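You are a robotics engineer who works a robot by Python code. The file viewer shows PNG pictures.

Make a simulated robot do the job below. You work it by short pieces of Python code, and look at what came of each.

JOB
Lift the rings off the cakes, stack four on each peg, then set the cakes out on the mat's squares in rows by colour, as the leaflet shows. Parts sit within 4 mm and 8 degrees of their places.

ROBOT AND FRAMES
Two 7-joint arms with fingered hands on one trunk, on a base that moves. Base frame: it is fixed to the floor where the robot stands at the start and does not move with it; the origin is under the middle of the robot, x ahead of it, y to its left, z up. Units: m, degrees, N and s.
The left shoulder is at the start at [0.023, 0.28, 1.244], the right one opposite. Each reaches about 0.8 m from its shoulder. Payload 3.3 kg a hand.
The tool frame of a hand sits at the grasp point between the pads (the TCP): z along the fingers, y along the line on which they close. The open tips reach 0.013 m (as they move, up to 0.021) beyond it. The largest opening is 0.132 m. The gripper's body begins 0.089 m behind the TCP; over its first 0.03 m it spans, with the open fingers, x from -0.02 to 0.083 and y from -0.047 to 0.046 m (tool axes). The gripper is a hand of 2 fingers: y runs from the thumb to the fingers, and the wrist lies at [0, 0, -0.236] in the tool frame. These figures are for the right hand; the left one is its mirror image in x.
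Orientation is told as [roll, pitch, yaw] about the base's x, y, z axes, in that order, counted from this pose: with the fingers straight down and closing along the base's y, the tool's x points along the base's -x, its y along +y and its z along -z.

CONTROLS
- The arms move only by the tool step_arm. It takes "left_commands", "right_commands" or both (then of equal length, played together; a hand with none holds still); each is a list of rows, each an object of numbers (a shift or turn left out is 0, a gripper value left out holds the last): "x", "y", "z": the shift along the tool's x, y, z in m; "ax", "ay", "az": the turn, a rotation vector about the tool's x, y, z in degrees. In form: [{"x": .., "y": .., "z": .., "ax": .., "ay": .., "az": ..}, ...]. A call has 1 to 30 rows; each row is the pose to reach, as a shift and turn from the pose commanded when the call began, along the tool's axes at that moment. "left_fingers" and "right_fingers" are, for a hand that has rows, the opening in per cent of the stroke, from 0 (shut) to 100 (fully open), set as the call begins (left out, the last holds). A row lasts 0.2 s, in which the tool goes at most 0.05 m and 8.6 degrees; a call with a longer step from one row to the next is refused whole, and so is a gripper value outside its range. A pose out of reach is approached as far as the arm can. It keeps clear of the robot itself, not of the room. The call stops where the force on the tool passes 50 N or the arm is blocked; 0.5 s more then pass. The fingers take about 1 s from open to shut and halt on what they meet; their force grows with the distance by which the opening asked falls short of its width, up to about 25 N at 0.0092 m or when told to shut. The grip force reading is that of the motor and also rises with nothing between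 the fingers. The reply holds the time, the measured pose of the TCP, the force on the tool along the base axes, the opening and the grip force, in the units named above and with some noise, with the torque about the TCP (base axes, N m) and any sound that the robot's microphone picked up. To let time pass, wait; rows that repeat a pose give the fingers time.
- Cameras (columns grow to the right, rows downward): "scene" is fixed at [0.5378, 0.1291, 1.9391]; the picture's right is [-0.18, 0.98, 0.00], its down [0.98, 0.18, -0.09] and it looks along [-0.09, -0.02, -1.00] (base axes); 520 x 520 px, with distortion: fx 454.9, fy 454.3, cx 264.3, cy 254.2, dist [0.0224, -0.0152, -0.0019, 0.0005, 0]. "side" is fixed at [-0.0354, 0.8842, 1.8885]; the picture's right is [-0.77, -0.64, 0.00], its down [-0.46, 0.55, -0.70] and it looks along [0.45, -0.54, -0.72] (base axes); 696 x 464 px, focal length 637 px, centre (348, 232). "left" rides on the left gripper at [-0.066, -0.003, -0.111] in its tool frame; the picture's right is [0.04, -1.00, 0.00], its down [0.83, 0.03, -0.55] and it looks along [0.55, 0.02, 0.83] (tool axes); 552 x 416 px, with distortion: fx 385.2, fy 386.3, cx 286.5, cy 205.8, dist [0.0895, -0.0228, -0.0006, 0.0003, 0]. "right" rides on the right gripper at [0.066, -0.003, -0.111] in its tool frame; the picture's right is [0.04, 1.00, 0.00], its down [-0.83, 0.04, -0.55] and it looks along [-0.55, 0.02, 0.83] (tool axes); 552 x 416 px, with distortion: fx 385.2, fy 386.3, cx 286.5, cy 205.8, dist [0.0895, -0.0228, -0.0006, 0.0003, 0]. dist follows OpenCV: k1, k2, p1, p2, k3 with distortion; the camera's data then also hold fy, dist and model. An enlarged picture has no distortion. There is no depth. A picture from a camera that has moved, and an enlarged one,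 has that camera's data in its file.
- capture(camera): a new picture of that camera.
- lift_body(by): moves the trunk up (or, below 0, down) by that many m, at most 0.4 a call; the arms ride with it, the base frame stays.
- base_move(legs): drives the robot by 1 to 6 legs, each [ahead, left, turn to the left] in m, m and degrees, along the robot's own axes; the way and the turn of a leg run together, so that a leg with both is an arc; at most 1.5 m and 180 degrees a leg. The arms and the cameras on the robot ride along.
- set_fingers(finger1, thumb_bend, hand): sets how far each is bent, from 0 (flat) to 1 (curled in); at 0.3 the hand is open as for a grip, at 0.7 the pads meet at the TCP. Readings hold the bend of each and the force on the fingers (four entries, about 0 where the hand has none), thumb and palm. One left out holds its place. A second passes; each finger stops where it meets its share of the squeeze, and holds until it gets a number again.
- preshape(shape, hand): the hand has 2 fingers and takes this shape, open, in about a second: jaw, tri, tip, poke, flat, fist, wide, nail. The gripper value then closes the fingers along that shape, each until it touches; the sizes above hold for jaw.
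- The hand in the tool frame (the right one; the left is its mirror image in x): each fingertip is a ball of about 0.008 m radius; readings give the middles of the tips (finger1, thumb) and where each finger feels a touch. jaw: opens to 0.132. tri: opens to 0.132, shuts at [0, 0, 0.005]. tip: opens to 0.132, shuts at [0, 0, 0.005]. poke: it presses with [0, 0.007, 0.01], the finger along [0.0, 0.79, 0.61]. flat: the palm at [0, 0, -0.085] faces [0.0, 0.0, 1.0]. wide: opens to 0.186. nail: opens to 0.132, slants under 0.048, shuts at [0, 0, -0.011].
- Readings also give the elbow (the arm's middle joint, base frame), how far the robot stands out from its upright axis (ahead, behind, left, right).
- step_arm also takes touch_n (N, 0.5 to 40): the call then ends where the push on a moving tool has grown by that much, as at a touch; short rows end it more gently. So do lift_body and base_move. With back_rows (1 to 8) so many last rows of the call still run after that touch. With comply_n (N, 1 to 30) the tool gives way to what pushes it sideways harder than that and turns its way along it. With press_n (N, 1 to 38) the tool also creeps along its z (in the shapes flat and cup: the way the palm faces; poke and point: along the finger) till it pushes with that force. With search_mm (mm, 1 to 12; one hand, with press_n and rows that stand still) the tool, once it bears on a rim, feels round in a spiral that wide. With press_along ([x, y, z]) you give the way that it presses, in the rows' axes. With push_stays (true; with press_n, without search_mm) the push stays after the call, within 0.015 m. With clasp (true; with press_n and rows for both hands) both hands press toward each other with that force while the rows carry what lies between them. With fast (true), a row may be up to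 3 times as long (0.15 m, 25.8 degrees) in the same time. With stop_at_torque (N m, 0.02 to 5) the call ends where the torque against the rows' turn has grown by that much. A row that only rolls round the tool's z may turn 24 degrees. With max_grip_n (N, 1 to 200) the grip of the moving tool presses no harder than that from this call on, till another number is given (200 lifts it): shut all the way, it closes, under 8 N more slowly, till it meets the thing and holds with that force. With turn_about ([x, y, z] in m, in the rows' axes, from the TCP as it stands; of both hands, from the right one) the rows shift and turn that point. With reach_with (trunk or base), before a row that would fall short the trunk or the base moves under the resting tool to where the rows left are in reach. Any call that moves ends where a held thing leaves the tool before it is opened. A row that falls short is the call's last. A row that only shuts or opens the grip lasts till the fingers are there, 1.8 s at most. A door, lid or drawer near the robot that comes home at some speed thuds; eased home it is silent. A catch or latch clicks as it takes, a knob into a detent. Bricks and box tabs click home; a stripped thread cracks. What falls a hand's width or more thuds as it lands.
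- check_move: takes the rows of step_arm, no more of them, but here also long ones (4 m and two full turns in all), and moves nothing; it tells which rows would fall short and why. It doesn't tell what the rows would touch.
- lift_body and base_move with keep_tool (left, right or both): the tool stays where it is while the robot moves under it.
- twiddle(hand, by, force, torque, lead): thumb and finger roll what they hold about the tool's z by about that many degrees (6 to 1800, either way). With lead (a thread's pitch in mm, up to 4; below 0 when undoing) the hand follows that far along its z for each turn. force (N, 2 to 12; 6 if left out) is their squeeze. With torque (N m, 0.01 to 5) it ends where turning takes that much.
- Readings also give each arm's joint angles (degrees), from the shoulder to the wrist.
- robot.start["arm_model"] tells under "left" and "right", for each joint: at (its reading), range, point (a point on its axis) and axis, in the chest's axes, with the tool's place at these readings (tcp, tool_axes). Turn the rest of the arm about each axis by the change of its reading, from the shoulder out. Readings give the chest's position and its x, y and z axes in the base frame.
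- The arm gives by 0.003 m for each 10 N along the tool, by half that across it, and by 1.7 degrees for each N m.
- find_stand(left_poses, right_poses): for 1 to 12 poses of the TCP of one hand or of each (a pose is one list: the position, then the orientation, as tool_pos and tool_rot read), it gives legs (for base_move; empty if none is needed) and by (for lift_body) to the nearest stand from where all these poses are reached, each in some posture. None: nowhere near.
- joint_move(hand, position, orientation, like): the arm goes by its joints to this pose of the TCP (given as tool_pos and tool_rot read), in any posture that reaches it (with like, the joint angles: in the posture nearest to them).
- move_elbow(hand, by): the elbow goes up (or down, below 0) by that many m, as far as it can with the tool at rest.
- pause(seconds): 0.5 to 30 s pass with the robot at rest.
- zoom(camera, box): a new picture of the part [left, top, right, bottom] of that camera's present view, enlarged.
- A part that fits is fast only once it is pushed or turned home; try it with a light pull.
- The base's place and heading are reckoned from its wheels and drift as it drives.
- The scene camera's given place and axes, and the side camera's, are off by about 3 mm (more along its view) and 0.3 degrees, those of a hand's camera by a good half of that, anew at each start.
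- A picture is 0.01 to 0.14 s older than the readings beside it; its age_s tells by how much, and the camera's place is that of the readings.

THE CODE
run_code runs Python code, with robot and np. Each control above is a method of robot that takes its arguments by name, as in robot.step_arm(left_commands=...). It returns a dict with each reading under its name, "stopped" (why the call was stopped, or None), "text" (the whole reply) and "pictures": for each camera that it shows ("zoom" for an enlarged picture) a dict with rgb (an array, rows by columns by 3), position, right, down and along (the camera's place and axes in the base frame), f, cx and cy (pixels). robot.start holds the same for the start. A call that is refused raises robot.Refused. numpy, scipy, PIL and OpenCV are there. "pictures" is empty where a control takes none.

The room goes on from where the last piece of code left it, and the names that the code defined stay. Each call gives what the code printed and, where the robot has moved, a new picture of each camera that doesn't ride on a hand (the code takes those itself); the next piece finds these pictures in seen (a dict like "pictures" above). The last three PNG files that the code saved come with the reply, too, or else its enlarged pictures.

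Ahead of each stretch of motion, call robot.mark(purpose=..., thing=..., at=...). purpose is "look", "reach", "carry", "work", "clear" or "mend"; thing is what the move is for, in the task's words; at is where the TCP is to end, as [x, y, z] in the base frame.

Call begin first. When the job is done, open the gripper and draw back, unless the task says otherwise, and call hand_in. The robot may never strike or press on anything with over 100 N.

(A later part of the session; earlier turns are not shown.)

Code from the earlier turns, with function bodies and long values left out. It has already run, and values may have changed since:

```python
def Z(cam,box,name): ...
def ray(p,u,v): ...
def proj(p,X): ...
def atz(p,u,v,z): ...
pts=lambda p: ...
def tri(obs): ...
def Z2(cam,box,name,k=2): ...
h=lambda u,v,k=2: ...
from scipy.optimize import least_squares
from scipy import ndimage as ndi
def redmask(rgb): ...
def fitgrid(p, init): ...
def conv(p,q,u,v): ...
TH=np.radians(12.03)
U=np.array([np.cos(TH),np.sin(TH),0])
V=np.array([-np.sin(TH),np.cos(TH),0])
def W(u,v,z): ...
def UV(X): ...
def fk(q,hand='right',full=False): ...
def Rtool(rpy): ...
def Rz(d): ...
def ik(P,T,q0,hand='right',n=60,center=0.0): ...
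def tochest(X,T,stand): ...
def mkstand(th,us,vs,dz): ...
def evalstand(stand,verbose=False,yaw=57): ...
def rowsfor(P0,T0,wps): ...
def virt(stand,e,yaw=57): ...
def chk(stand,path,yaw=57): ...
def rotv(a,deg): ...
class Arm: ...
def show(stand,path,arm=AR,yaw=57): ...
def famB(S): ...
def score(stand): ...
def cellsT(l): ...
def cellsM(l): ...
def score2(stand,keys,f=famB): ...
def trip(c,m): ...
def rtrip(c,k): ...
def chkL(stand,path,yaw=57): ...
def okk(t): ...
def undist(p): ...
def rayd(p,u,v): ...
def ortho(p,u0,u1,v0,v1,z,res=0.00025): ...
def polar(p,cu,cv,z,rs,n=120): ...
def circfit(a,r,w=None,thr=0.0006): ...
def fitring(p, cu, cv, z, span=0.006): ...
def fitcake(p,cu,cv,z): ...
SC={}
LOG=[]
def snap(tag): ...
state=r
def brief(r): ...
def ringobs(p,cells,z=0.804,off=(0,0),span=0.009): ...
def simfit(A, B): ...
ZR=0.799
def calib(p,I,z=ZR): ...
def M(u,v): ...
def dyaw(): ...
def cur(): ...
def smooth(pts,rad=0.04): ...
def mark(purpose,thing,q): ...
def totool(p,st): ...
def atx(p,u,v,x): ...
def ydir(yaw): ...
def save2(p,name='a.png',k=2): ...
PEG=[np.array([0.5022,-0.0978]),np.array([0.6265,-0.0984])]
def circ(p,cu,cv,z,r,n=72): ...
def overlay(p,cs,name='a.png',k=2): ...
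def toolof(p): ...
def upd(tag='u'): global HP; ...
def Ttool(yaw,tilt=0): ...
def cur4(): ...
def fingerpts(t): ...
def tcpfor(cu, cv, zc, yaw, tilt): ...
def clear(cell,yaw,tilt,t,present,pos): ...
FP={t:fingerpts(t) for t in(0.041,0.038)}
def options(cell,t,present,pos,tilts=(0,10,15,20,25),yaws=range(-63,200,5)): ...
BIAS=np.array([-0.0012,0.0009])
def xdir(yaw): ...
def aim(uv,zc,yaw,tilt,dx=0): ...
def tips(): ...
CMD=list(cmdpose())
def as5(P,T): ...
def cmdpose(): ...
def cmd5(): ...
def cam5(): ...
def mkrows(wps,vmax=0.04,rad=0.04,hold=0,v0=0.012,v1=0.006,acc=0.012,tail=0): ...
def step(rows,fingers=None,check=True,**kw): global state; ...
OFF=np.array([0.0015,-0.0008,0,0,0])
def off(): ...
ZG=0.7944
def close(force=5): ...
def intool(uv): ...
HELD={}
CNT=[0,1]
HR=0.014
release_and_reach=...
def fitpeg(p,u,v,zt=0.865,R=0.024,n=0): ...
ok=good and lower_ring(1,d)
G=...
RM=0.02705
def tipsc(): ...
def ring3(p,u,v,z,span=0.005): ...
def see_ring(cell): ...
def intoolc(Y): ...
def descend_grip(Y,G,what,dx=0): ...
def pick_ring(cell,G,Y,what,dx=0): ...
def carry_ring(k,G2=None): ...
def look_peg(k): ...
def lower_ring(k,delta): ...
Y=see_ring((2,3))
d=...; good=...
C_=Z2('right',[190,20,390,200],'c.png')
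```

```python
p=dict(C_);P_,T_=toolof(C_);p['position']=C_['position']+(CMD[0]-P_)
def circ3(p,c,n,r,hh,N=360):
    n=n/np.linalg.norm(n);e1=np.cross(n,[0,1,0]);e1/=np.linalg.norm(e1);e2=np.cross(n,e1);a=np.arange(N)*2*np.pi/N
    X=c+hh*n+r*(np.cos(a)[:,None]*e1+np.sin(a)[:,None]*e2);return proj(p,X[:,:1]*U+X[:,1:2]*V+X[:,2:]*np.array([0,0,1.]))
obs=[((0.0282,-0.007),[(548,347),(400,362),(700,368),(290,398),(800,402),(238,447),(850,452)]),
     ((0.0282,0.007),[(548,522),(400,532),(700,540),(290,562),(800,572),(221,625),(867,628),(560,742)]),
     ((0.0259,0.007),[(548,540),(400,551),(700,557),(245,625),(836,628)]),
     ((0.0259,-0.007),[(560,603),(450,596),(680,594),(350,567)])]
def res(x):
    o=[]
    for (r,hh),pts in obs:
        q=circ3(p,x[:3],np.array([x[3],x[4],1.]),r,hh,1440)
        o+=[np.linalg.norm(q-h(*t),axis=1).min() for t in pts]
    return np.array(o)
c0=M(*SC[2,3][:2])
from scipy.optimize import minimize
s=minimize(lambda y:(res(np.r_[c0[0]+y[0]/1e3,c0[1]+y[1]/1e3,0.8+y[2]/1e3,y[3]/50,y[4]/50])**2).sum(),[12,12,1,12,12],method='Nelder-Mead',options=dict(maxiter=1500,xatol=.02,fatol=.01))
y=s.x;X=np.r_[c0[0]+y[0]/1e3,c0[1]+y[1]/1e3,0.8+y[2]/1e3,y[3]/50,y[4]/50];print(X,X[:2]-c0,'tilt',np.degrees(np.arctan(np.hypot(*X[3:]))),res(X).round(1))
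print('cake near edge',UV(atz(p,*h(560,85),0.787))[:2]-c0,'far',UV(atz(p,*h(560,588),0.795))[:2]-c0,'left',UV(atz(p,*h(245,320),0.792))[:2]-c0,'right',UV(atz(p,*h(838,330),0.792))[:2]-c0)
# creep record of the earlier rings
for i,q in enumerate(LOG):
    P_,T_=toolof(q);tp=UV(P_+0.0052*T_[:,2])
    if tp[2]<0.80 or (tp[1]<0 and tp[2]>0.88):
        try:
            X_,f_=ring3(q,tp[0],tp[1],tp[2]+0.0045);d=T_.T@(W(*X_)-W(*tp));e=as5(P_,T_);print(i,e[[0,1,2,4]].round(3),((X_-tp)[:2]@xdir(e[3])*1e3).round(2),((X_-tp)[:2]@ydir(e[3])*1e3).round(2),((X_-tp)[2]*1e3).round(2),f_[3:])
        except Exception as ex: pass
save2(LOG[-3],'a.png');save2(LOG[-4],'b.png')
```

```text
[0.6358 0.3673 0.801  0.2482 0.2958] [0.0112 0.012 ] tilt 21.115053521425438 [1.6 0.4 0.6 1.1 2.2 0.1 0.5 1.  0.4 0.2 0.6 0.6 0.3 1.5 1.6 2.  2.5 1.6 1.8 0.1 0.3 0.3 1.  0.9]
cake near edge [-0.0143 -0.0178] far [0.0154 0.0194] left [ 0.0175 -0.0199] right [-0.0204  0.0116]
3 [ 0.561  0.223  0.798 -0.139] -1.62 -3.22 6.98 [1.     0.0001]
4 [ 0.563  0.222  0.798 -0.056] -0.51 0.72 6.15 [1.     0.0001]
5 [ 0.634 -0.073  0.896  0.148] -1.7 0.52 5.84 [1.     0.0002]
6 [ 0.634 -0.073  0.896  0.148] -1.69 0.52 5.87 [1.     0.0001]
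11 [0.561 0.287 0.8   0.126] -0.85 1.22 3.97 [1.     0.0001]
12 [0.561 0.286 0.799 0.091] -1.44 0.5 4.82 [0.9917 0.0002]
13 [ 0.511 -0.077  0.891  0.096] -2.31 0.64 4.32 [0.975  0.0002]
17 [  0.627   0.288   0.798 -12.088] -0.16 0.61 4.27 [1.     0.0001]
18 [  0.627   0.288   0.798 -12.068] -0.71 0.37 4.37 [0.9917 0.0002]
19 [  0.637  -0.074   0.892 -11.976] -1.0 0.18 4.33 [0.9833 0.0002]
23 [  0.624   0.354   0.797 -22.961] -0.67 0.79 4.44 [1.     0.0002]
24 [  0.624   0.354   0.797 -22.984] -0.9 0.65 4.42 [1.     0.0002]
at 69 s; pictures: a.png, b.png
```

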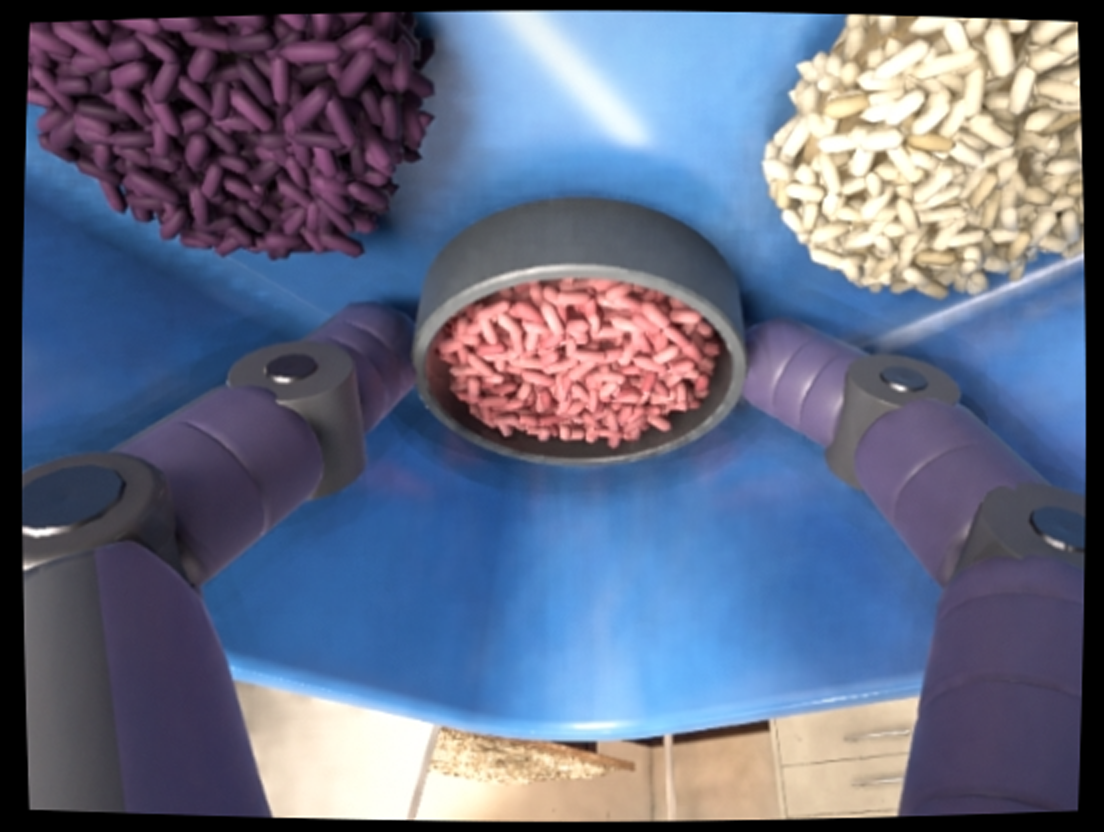

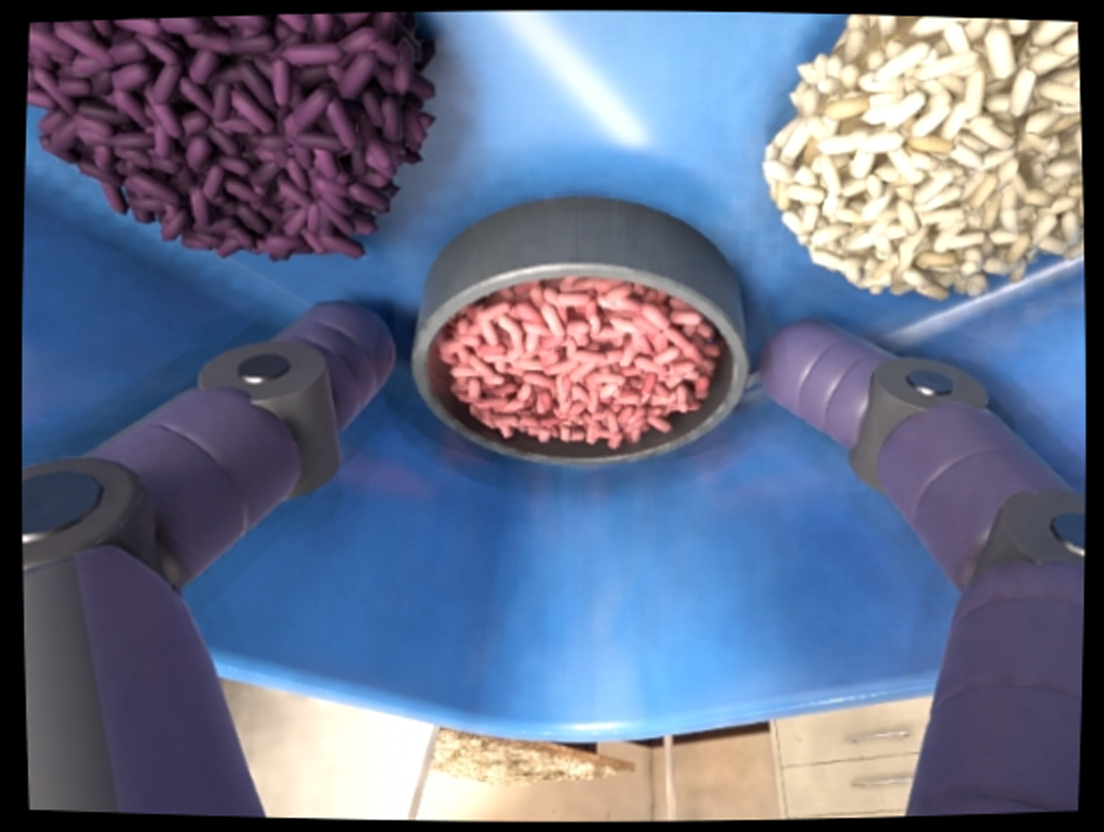

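```python
sd=np.array([-np.cos(np.radians(47)),-np.sin(np.radians(47))])
def thumb_at(s,z,yaw=110,tilt=-15):
    T=Ttool(yaw,tilt);q=c0+s*sd
    return np.r_[UV(W(q[0],q[1],z)-T@np.array([0,-0.0235,0.0048])),yaw,tilt]
w=[thumb_at(-0.011,0.830),thumb_at(-0.010,0.8115)]
mark('mend','ring that slipped onto its cake',w[-1])
step(mkrows(w,vmax=0.012,v0=0.006,v1=0.003,acc=0.005,rad=0.006),fingers=23)
save2(HP);A_=Z2('side',[205,320,321,397],'b.png')
```

```text
t 71.5 stop: - | cmd [  0.6083   0.3581   0.8161 110.     -15.    ] cam-cmd [-0.8  0.  -0.8 -0.3  0.1] read-cmd [-0.7  0.1 -0.6] F [0.2, 0.0, 0.8] gap 0.0295 ff 0.0 0.0 tipsy 0.0235 -0.0238 q [-41 135  17  94 -33  27   5]
at 71 s; pictures: scene, side, a.png, b.png
```

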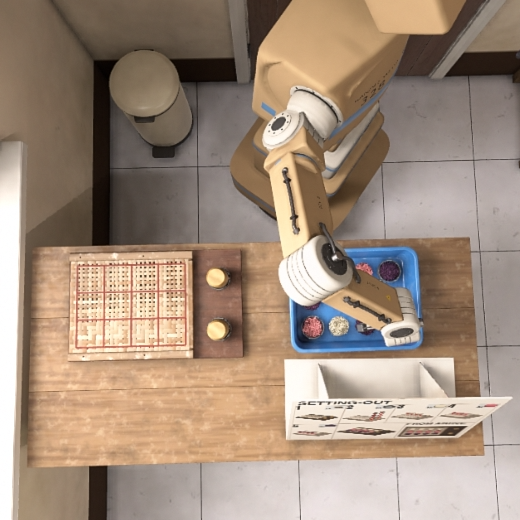

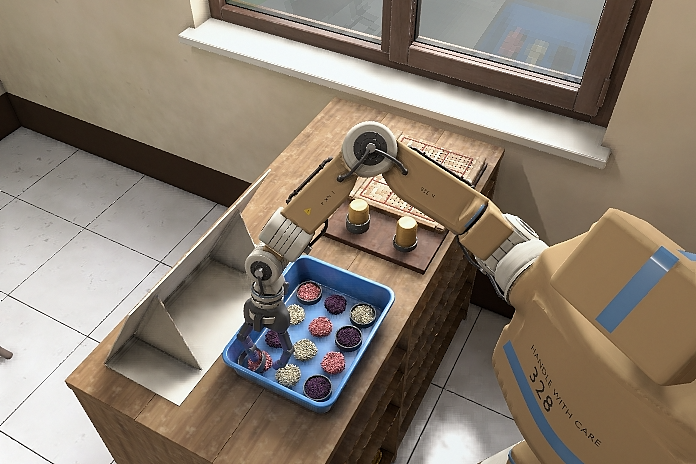

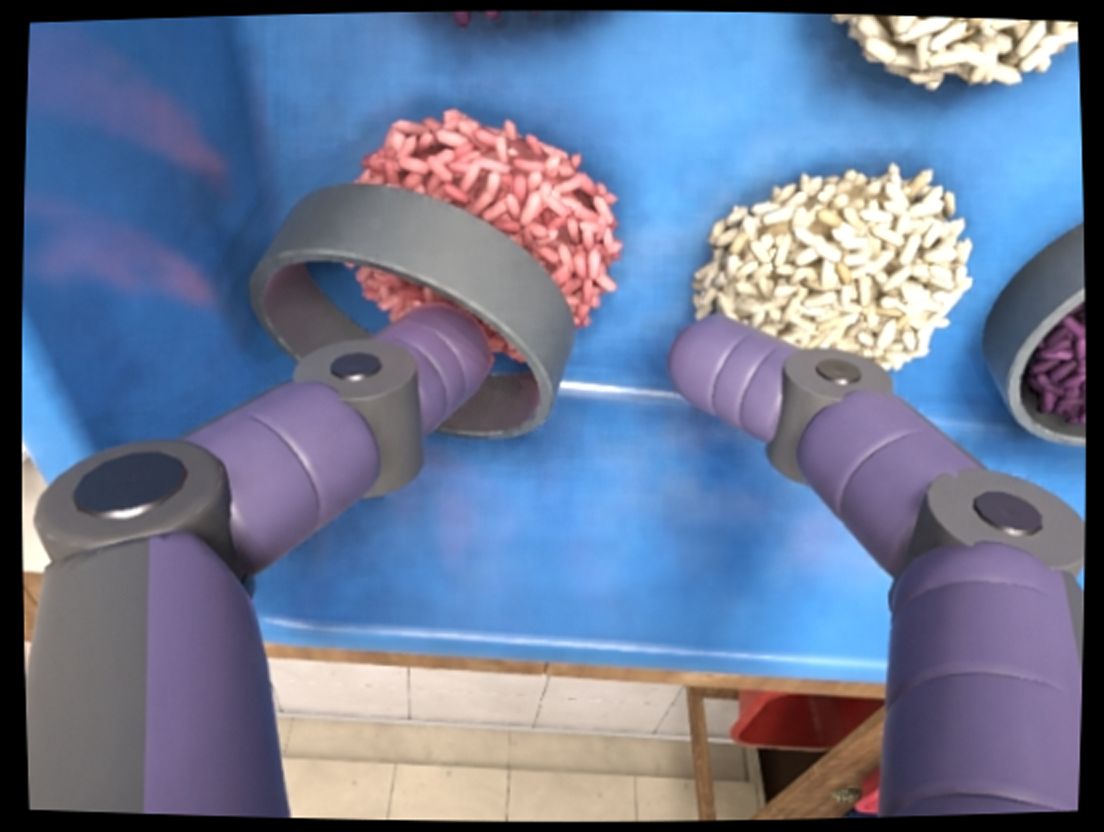

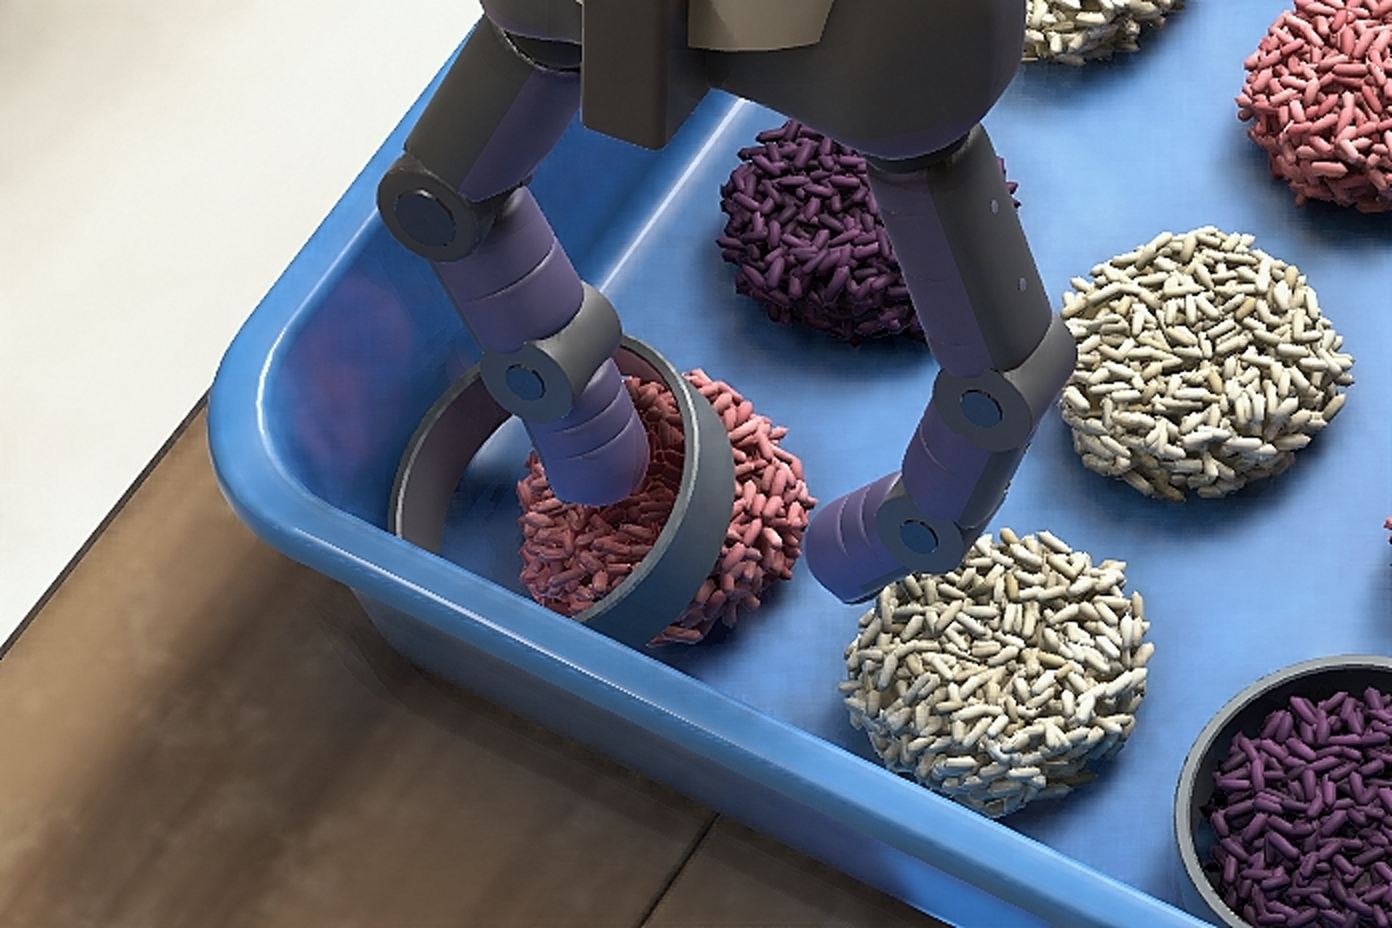

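```python
w=[thumb_at(-0.004,0.8103),thumb_at(0.023,0.8103)]
mark('mend','ring that slipped onto its cake',w[-1])
step(mkrows(w,vmax=0.004,v0=0.004,v1=0.002,acc=0.002,rad=0.003),touch_n=4)
save2(HP);A_=Z2('side',[205,320,321,397],'b.png')
```

```text
t 73.6 stop: - | cmd [  0.5858   0.334    0.8149 110.     -15.    ] cam-cmd [-0.7 -0.  -0.9 -0.4  0.1] read-cmd [ 1.   0.8 -0. ] F [0.9, -0.2, -0.8] gap 0.0295 ff 0.0 0.1 tipsy 0.0235 -0.0238 q [-35 131  14 104 -35  22   5]
at 74 s; pictures: scene, side, a.png, b.png
```

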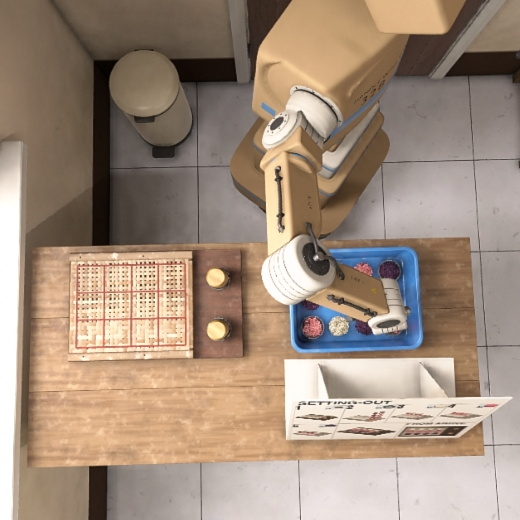

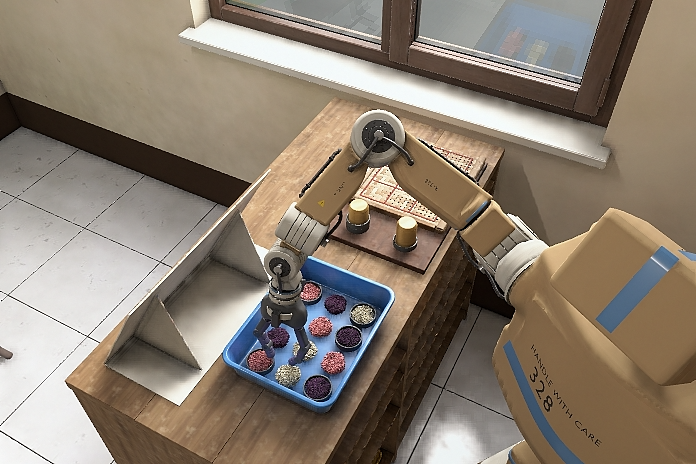

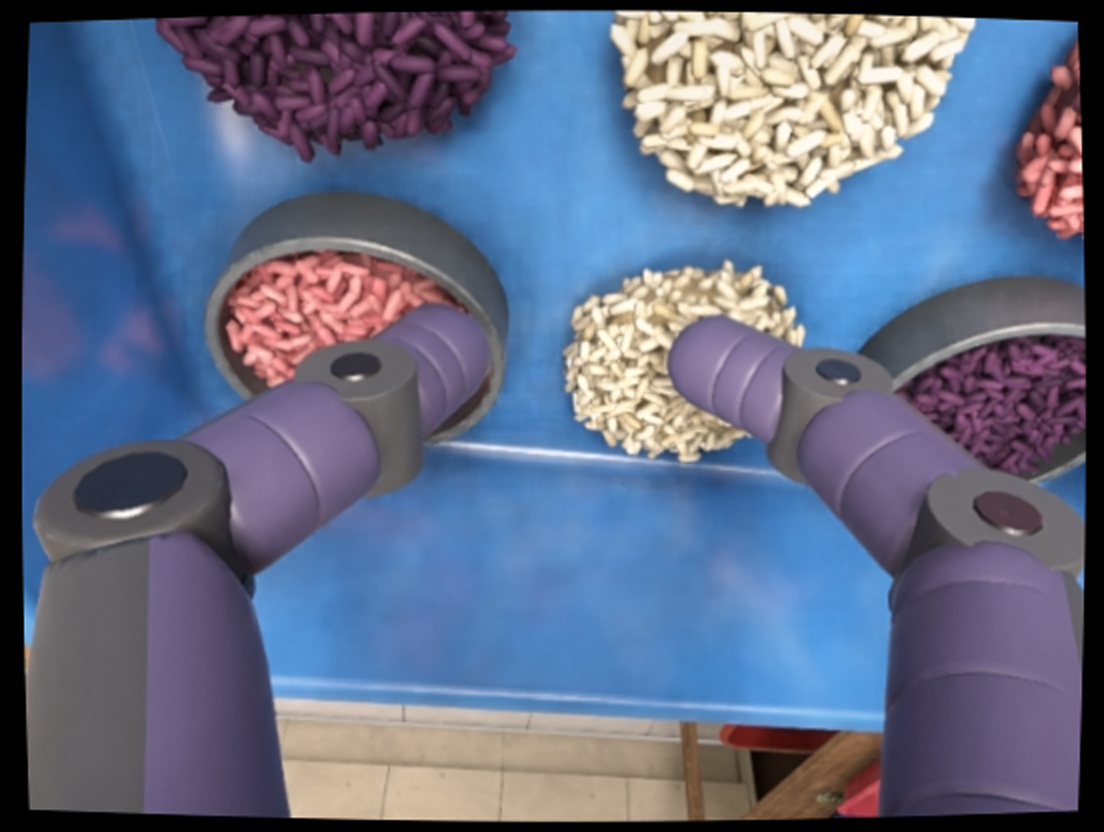

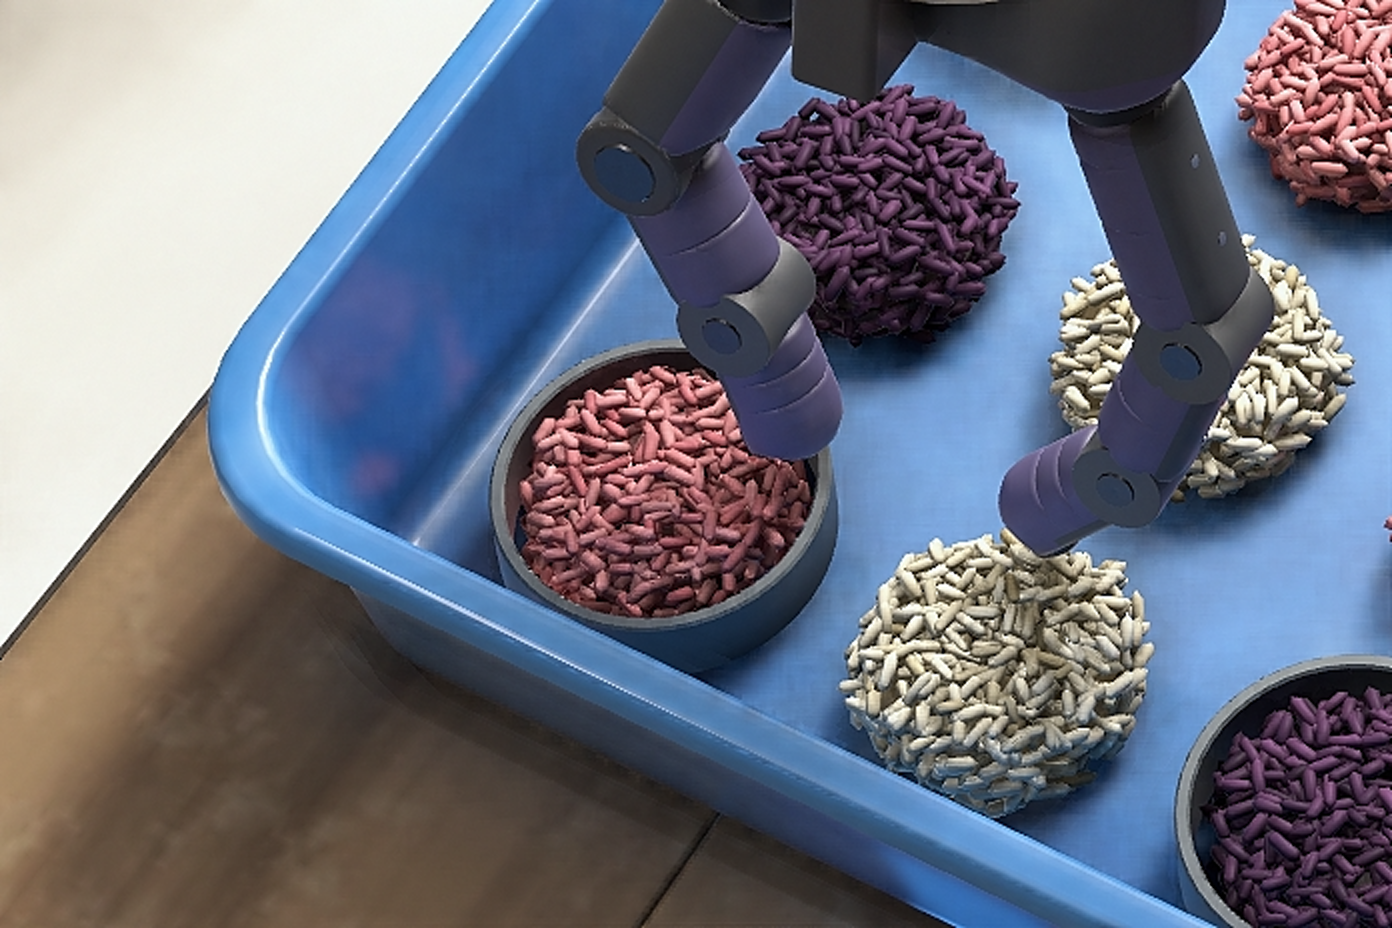

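```python
G=(59+dyaw(),-13);g=aim(M(*SC[2,3][:2]),0.830,*G)+OFF*0.5;c=cmd5()
mark('mend','ring on the pink cake in the far left corner',g)
step(mkrows([np.r_[0.5*(c[:2]+g[:2]),0.834,0.5*(c[3:]+g[3:])],g],vmax=0.015,v0=0.008,v1=0.004,acc=0.005,rad=0.02),fingers=47.5)
Y=see_ring((2,3))
def descend_grip(Y,G,what,dx=0,depth=0.0062,purpose='reach'):
    g=aim(Y,Y[2]-depth,*G,dx);c=cmd5()
    mark(purpose,what,g)
    return step(mkrows([np.r_[g[:2],c[2]-0.012,g[3:]],g],vmax=0.005,v0=0.005,v1=0.003,rad=0.008),touch_n=3)
descend_grip(Y,G,'ring on the pink cake in the far left corner',dx=0.0008,purpose='mend')
Y=see_ring((2,3));print(intoolc(Y),Y[2]-tipsc()[2]);A_=Z2('side',[205,320,321,397],'b.png')
```

```text
t 75.7 stop: - | cmd [  0.6248   0.3538   0.8351  60.57   -13.    ] cam-cmd [-1.6  1.1 -1.5 -0.1  0.1] read-cmd [-0.1  1.2  0.4] F [-0.1, 0.5, -0.3] gap 0.0623 ff 0.1 0.1 tipsy 0.0401 -0.0405 q [-40 137  23  98 -46  17  55]
ring fit [0.0267 1.     0.0001] in cmd frame [0.6248 0.3545 0.7989] off map [ 0.0003 -0.0008] in tool [0.0006 0.0005]
t 77.7 stop: - | cmd [  0.6249   0.354    0.7978  60.57   -13.    ] cam-cmd [-1.   1.3 -0.4 -0.  -0. ] read-cmd [0.1 2.1 0.7] F [0.0, -0.4, 0.7] gap 0.0618 ff 0.4 0.0 tipsy 0.0401 -0.0405 q [-46 137  23  97 -42  13  55]
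ring fit [0.0268 1.     0.0001] in cmd frame [0.6245 0.3543 0.7984] off map [-0.    -0.001] in tool [0.0012 0.0005]
[0.0012 0.0005] 0.00568074784256678
at 78 s; pictures: scene, side, a.png, b.png
```

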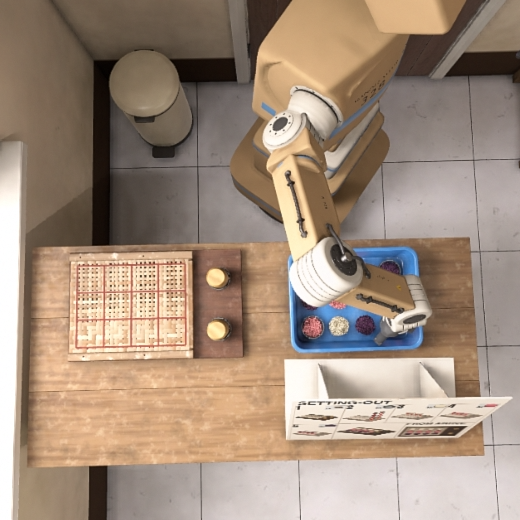

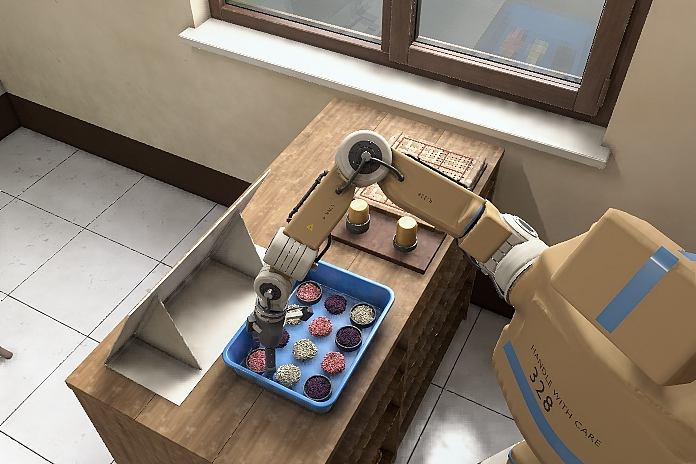

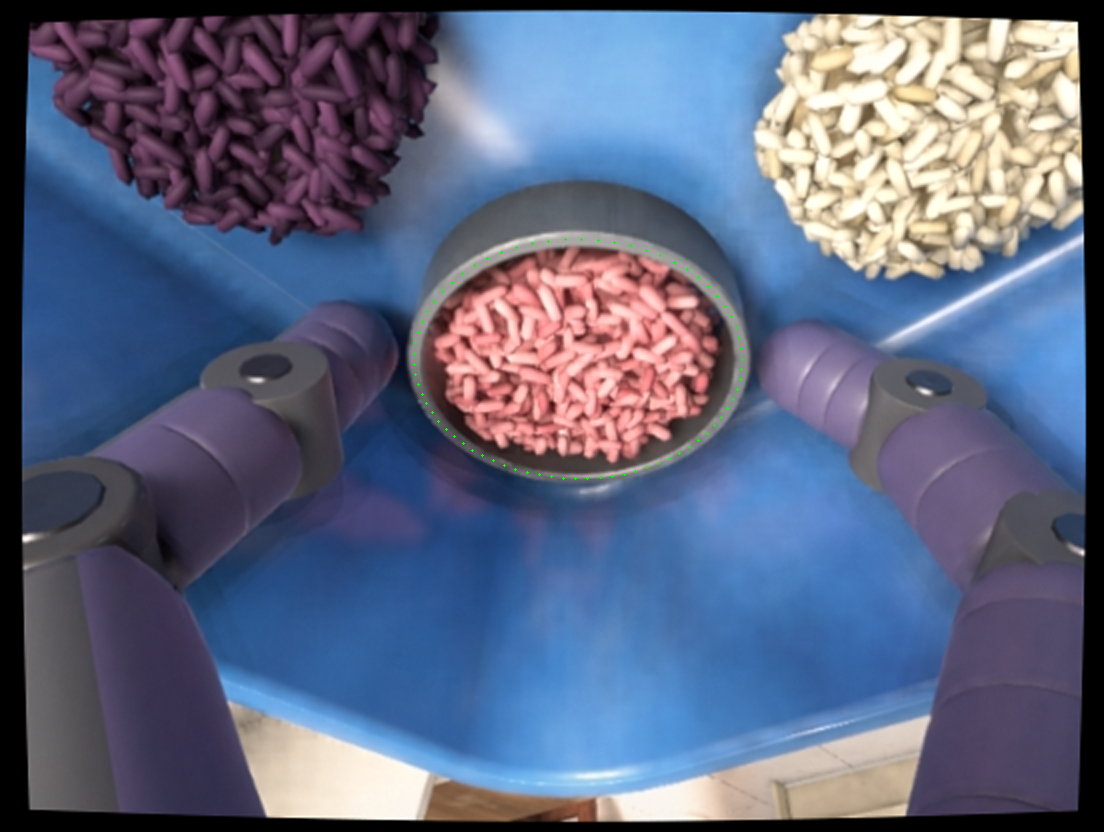

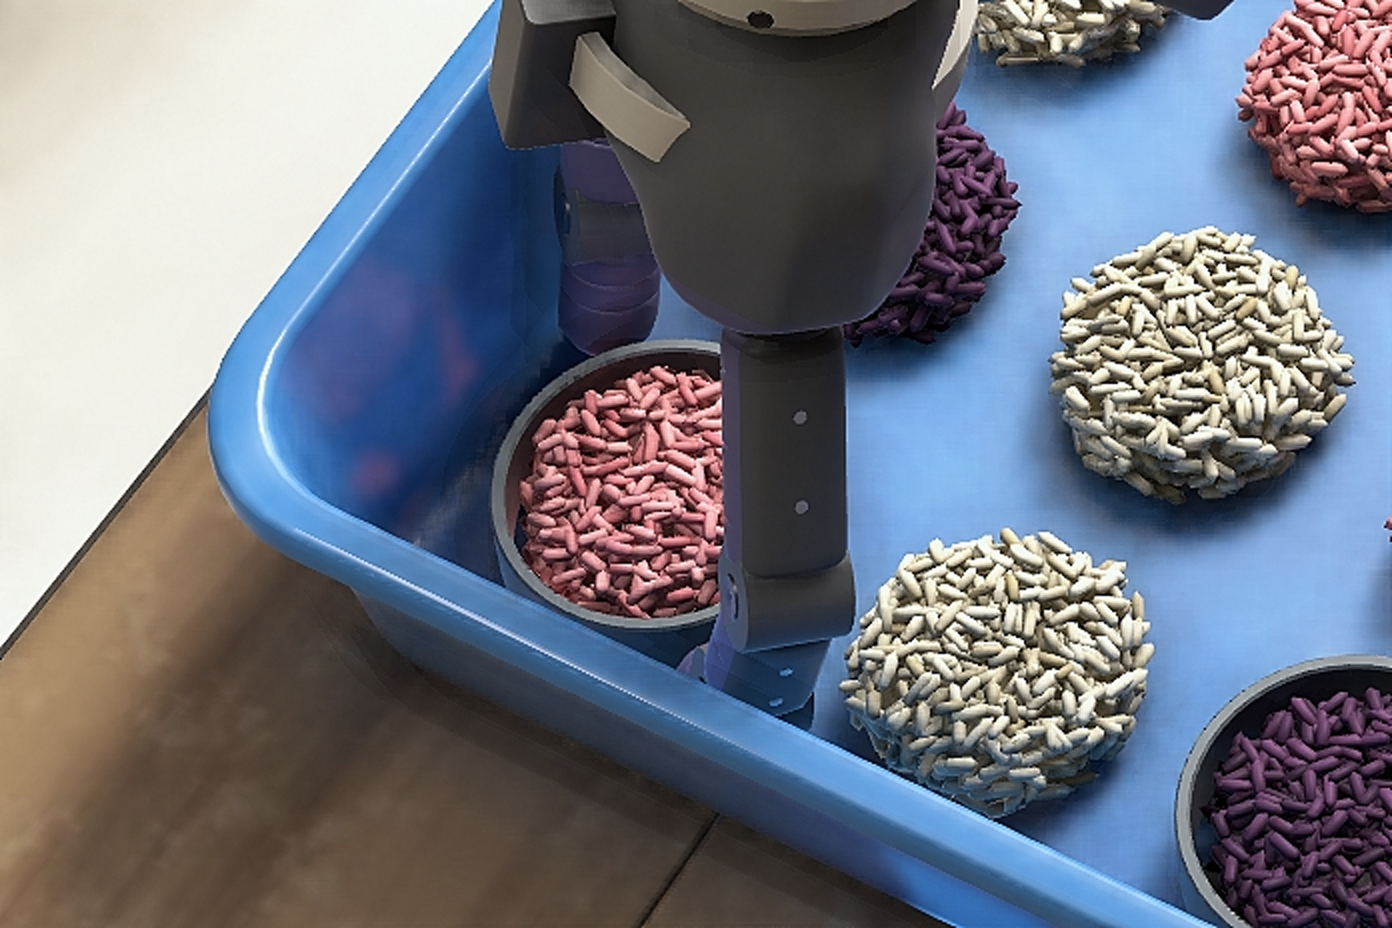

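```python
def ringpose(p):
    # ring top circle in the tool's levelled frame: centre offset, height and lean
    P_,T_=toolof(p);tp=UV(P_+0.0052*T_[:,2]);X,f=ring3(p,tp[0],tp[1],tp[2]+0.005);e=as5(P_,T_)
    a,I=polar(p,f[0],f[1],tp[2]+0.005,np.arange(0.023,0.031,0.0001));g=I.mean(2);sat=I.max(2)-I.min(2)
    s=np.nan_to_num(np.minimum(g,150)-2.0*sat);k=ndi.uniform_filter1d(s,20,axis=1)-ndi.uniform_filter1d(s,40,axis=1);r=0.023+0.0001*k.argmax(1)
    b=a-(np.radians(e[3])-TH);A=np.c_[np.ones_like(b),np.cos(b),np.sin(b),np.cos(2*b),np.sin(2*b)]
    x=least_squares(lambda x:A@x-r,[0.027,0,0,0,0],loss='cauchy',f_scale=2e-4,x_scale=1e-3).x
    d=X-tp;print('ring x,y,z mm',(np.array([d[:2]@xdir(e[3]),d[:2]@ydir(e[3]),d[2]])*1e3).round(2),'ellipticity mm',(x[3]*1e3).round(2),'fit',f[3].round(2))
ringpose(HP)
close(4);ringpose(HP);print([ (k,v) for k,v in state.items() if 'touch' in k])
Y=see_ring((2,3));HELD['dz']=Y[2]-tipsc()[2]
c=cmd5();mark('mend','ring on the pink cake in the far left corner',c+[0,0,0.006,0,0])
step(mkrows([c+[0,0,0.006,0,0]],vmax=0.003,v0=0.002,v1=0.002,acc=0.001));ringpose(HP);save2(HP)
```

```text
ring x,y,z mm [1.2  0.48 5.67] ellipticity mm -0.12 fit 1.0
t 79.0 stop: - | cmd [  0.6249   0.354    0.7978  60.57   -13.    ] cam-cmd [-1.1  1.3 -0.4 -0.   0. ] read-cmd [0.  2.  0.6] F [0.3, 0.0, 0.7] gap 0.0521 ff 4.4 3.8 tipsy 0.0337 -0.0337 q [-46 137  23  98 -42  13  55]
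ring x,y,z mm [0.9  0.95 5.81] ellipticity mm -0.05 fit 1.0
[('right_touch', [[0.0007, 0.0288, 0.0067], [-0.0002, -0.0269, 0.0051]])]
ring fit [0.0268 1.     0.0002] in cmd frame [0.6244 0.3548 0.7986] off map [-0.0002 -0.0005] in tool [0.0009 0.001 ]
t 79.9 stop: - | cmd [  0.6249   0.354    0.8038  60.57   -13.    ] cam-cmd [-1.   0.8 -1.1 -0.   0.1] read-cmd [-0.   0.9  0.1] F [0.5, 0.1, -0.4] gap 0.0521 ff 4.0 3.9 tipsy 0.0337 -0.0337 q [-45 137  23  98 -43  13  55]
ring x,y,z mm [0.83 0.99 5.84] ellipticity mm -0.05 fit 1.0
at 80 s; pictures: scene, side, a.png
```

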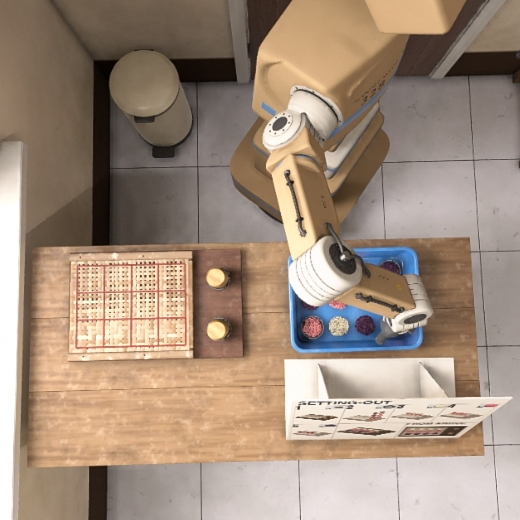

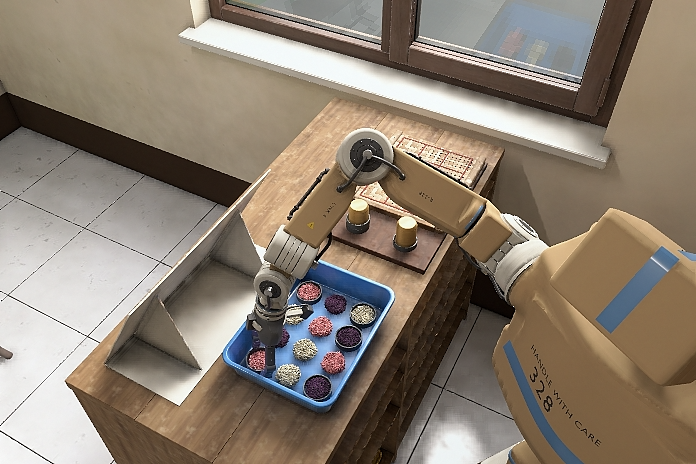

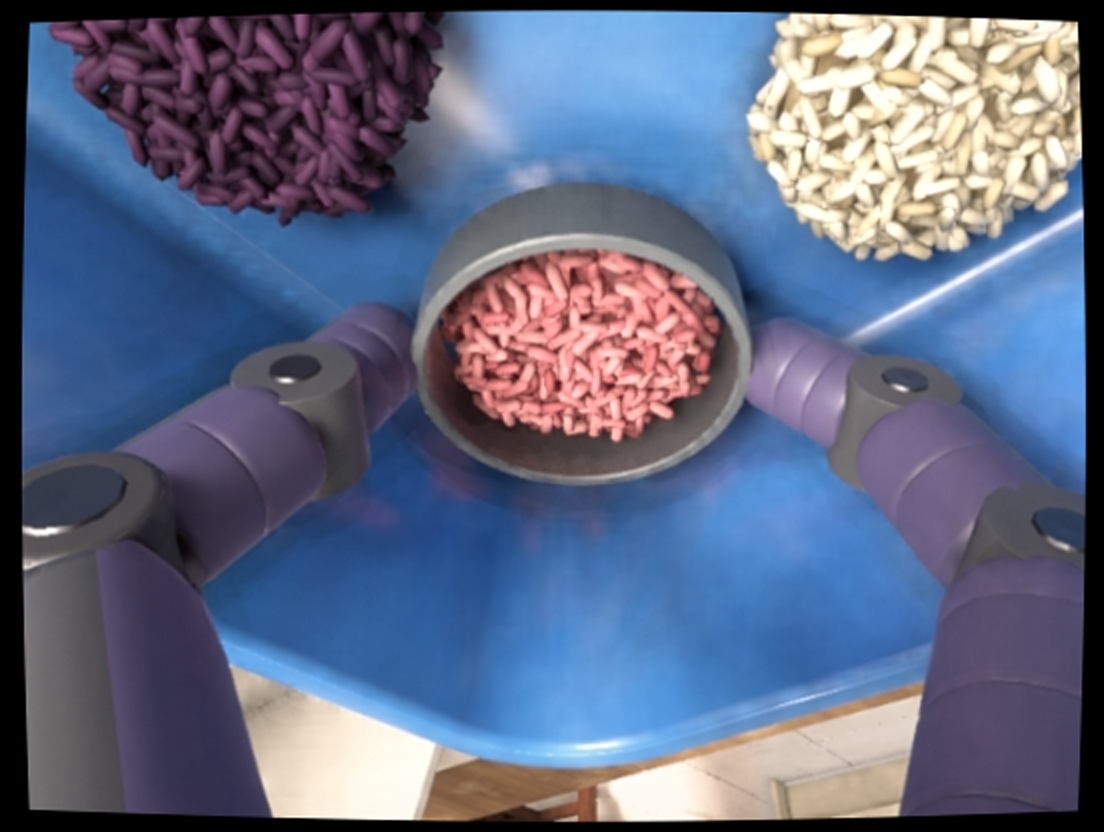

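```python
def carry_ring(k,G2=None):
    c=cmd5();G2=G2 or (c[3],c[4])
    g=aim(M(*PEG[k]),0.886,*G2)+OFF*0.5
    mark('carry','ring to the %s peg'%['near','far'][k],g)
    r=step(mkrows([np.r_[c[:2],0.900,c[3:]],g],v0=0.003,acc=0.006,vmax=0.04,rad=0.03))
    if r['stopped']: return None,False
    ringpose(HP);return look_peg(k)
d,good=carry_ring(1)
ok=good and lower_ring(1,d);save2(HP,'b.png');print(ok,CNT)
SC[2,3][:2]+=[0,0]
present={c:(0.0283 if c in [(0,0),(0,1),(0,3),(2,0)] else 0.025) for c in SC}
FP[0.04]=fingerpts(0.04)
for cell in [(2,0),(0,3),(0,1),(0,0)]:
    print(cell)
    for tl in (0,8,13,-8,-13):
        yaws=list(range(-61,200,3));w=np.array([clear(cell,y,tl,0.04,present,SC) for y in yaws]);m=w.min(1)
        print('  ',tl,[f'{yaws[i]}:w{w[i,0]*1e3:.1f},n{w[i,1]*1e3:.1f}' for i in range(1,len(m)-1) if m[i]>-0.003 and m[i]>=m[i-1] and m[i]>=m[i+1]])
```

```text
t 84.2 stop: - | cmd [  0.6362  -0.0743   0.8911  60.57   -13.    ] cam-cmd [ 0.5  0.5 -0.5 -0.1 -0. ] read-cmd [ 1.4  1.1 -0.6] F [0.0, 1.0, -1.0] gap 0.0523 ff 3.5 3.5 tipsy 0.0337 -0.0342 q [ 50 133 -65  95 -62  32 -14]
ring x,y,z mm [0.71 0.87 6.1 ] ellipticity mm -0.02 fit 1.0
held ring [0.0271 1.     0.0002] dz 0.006133363212078802 0.0058301345571195595 in tool [0.0007 0.0009] peg seen-map [ 0.0005 -0.0004] (61, np.float64(0.15720818091365502)) delta [0.0006 0.0003]
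t 87.2 stop: stopped in row 12 (right hand): the force on the tool changed by as mu | cmd [  0.6372  -0.0735   0.8403  60.5695 -13.0203] cam-cmd [ 0.1 -0.7 -1.1 -0.   0.1] read-cmd [-0.1 -0.8 -0.7] F [-0.2, 1.0, -0.3] gap 0.052 ff 3.9 3.9 tipsy 0.0337 -0.0342 q [ 55 129 -75  96 -57  25 -14]
seat error mm 1.8
True [1, 3]
(2, 0)
   0 []
   8 ['146:w-2.4,n10.2']
   13 ['146:w-1.2,n9.4']
   -8 ['-31:w-2.5,n10.4']
   -13 ['-28:w-1.2,n7.0']
(0, 3)
   0 []
   8 ['-34:w-2.4,n10.9']
   13 ['-34:w-1.0,n10.2']
   -8 ['149:w-3.0,n11.1']
   -13 ['152:w-0.9,n7.8']
(0, 1)
   0 ['-22:w2.5,n0.4', '47:w2.3,n0.3', '158:w2.1,n0.1']
   8 ['-28:w2.9,n4.6', '50:w2.0,n3.2', '161:w-1.3,n-2.0']
   13 ['-28:w3.9,n4.1', '50:w3.3,n3.4']
   -8 ['-19:w-1.3,n-1.6', '155:w1.8,n2.0']
   -13 ['155:w3.1,n1.4']
(0, 0)
   0 []
   8 ['56:w-2.3,n7.1']
   13 ['56:w-1.2,n6.4']
   -8 []
   -13 []
at 87 s; pictures: scene, side, a.png, b.png
```

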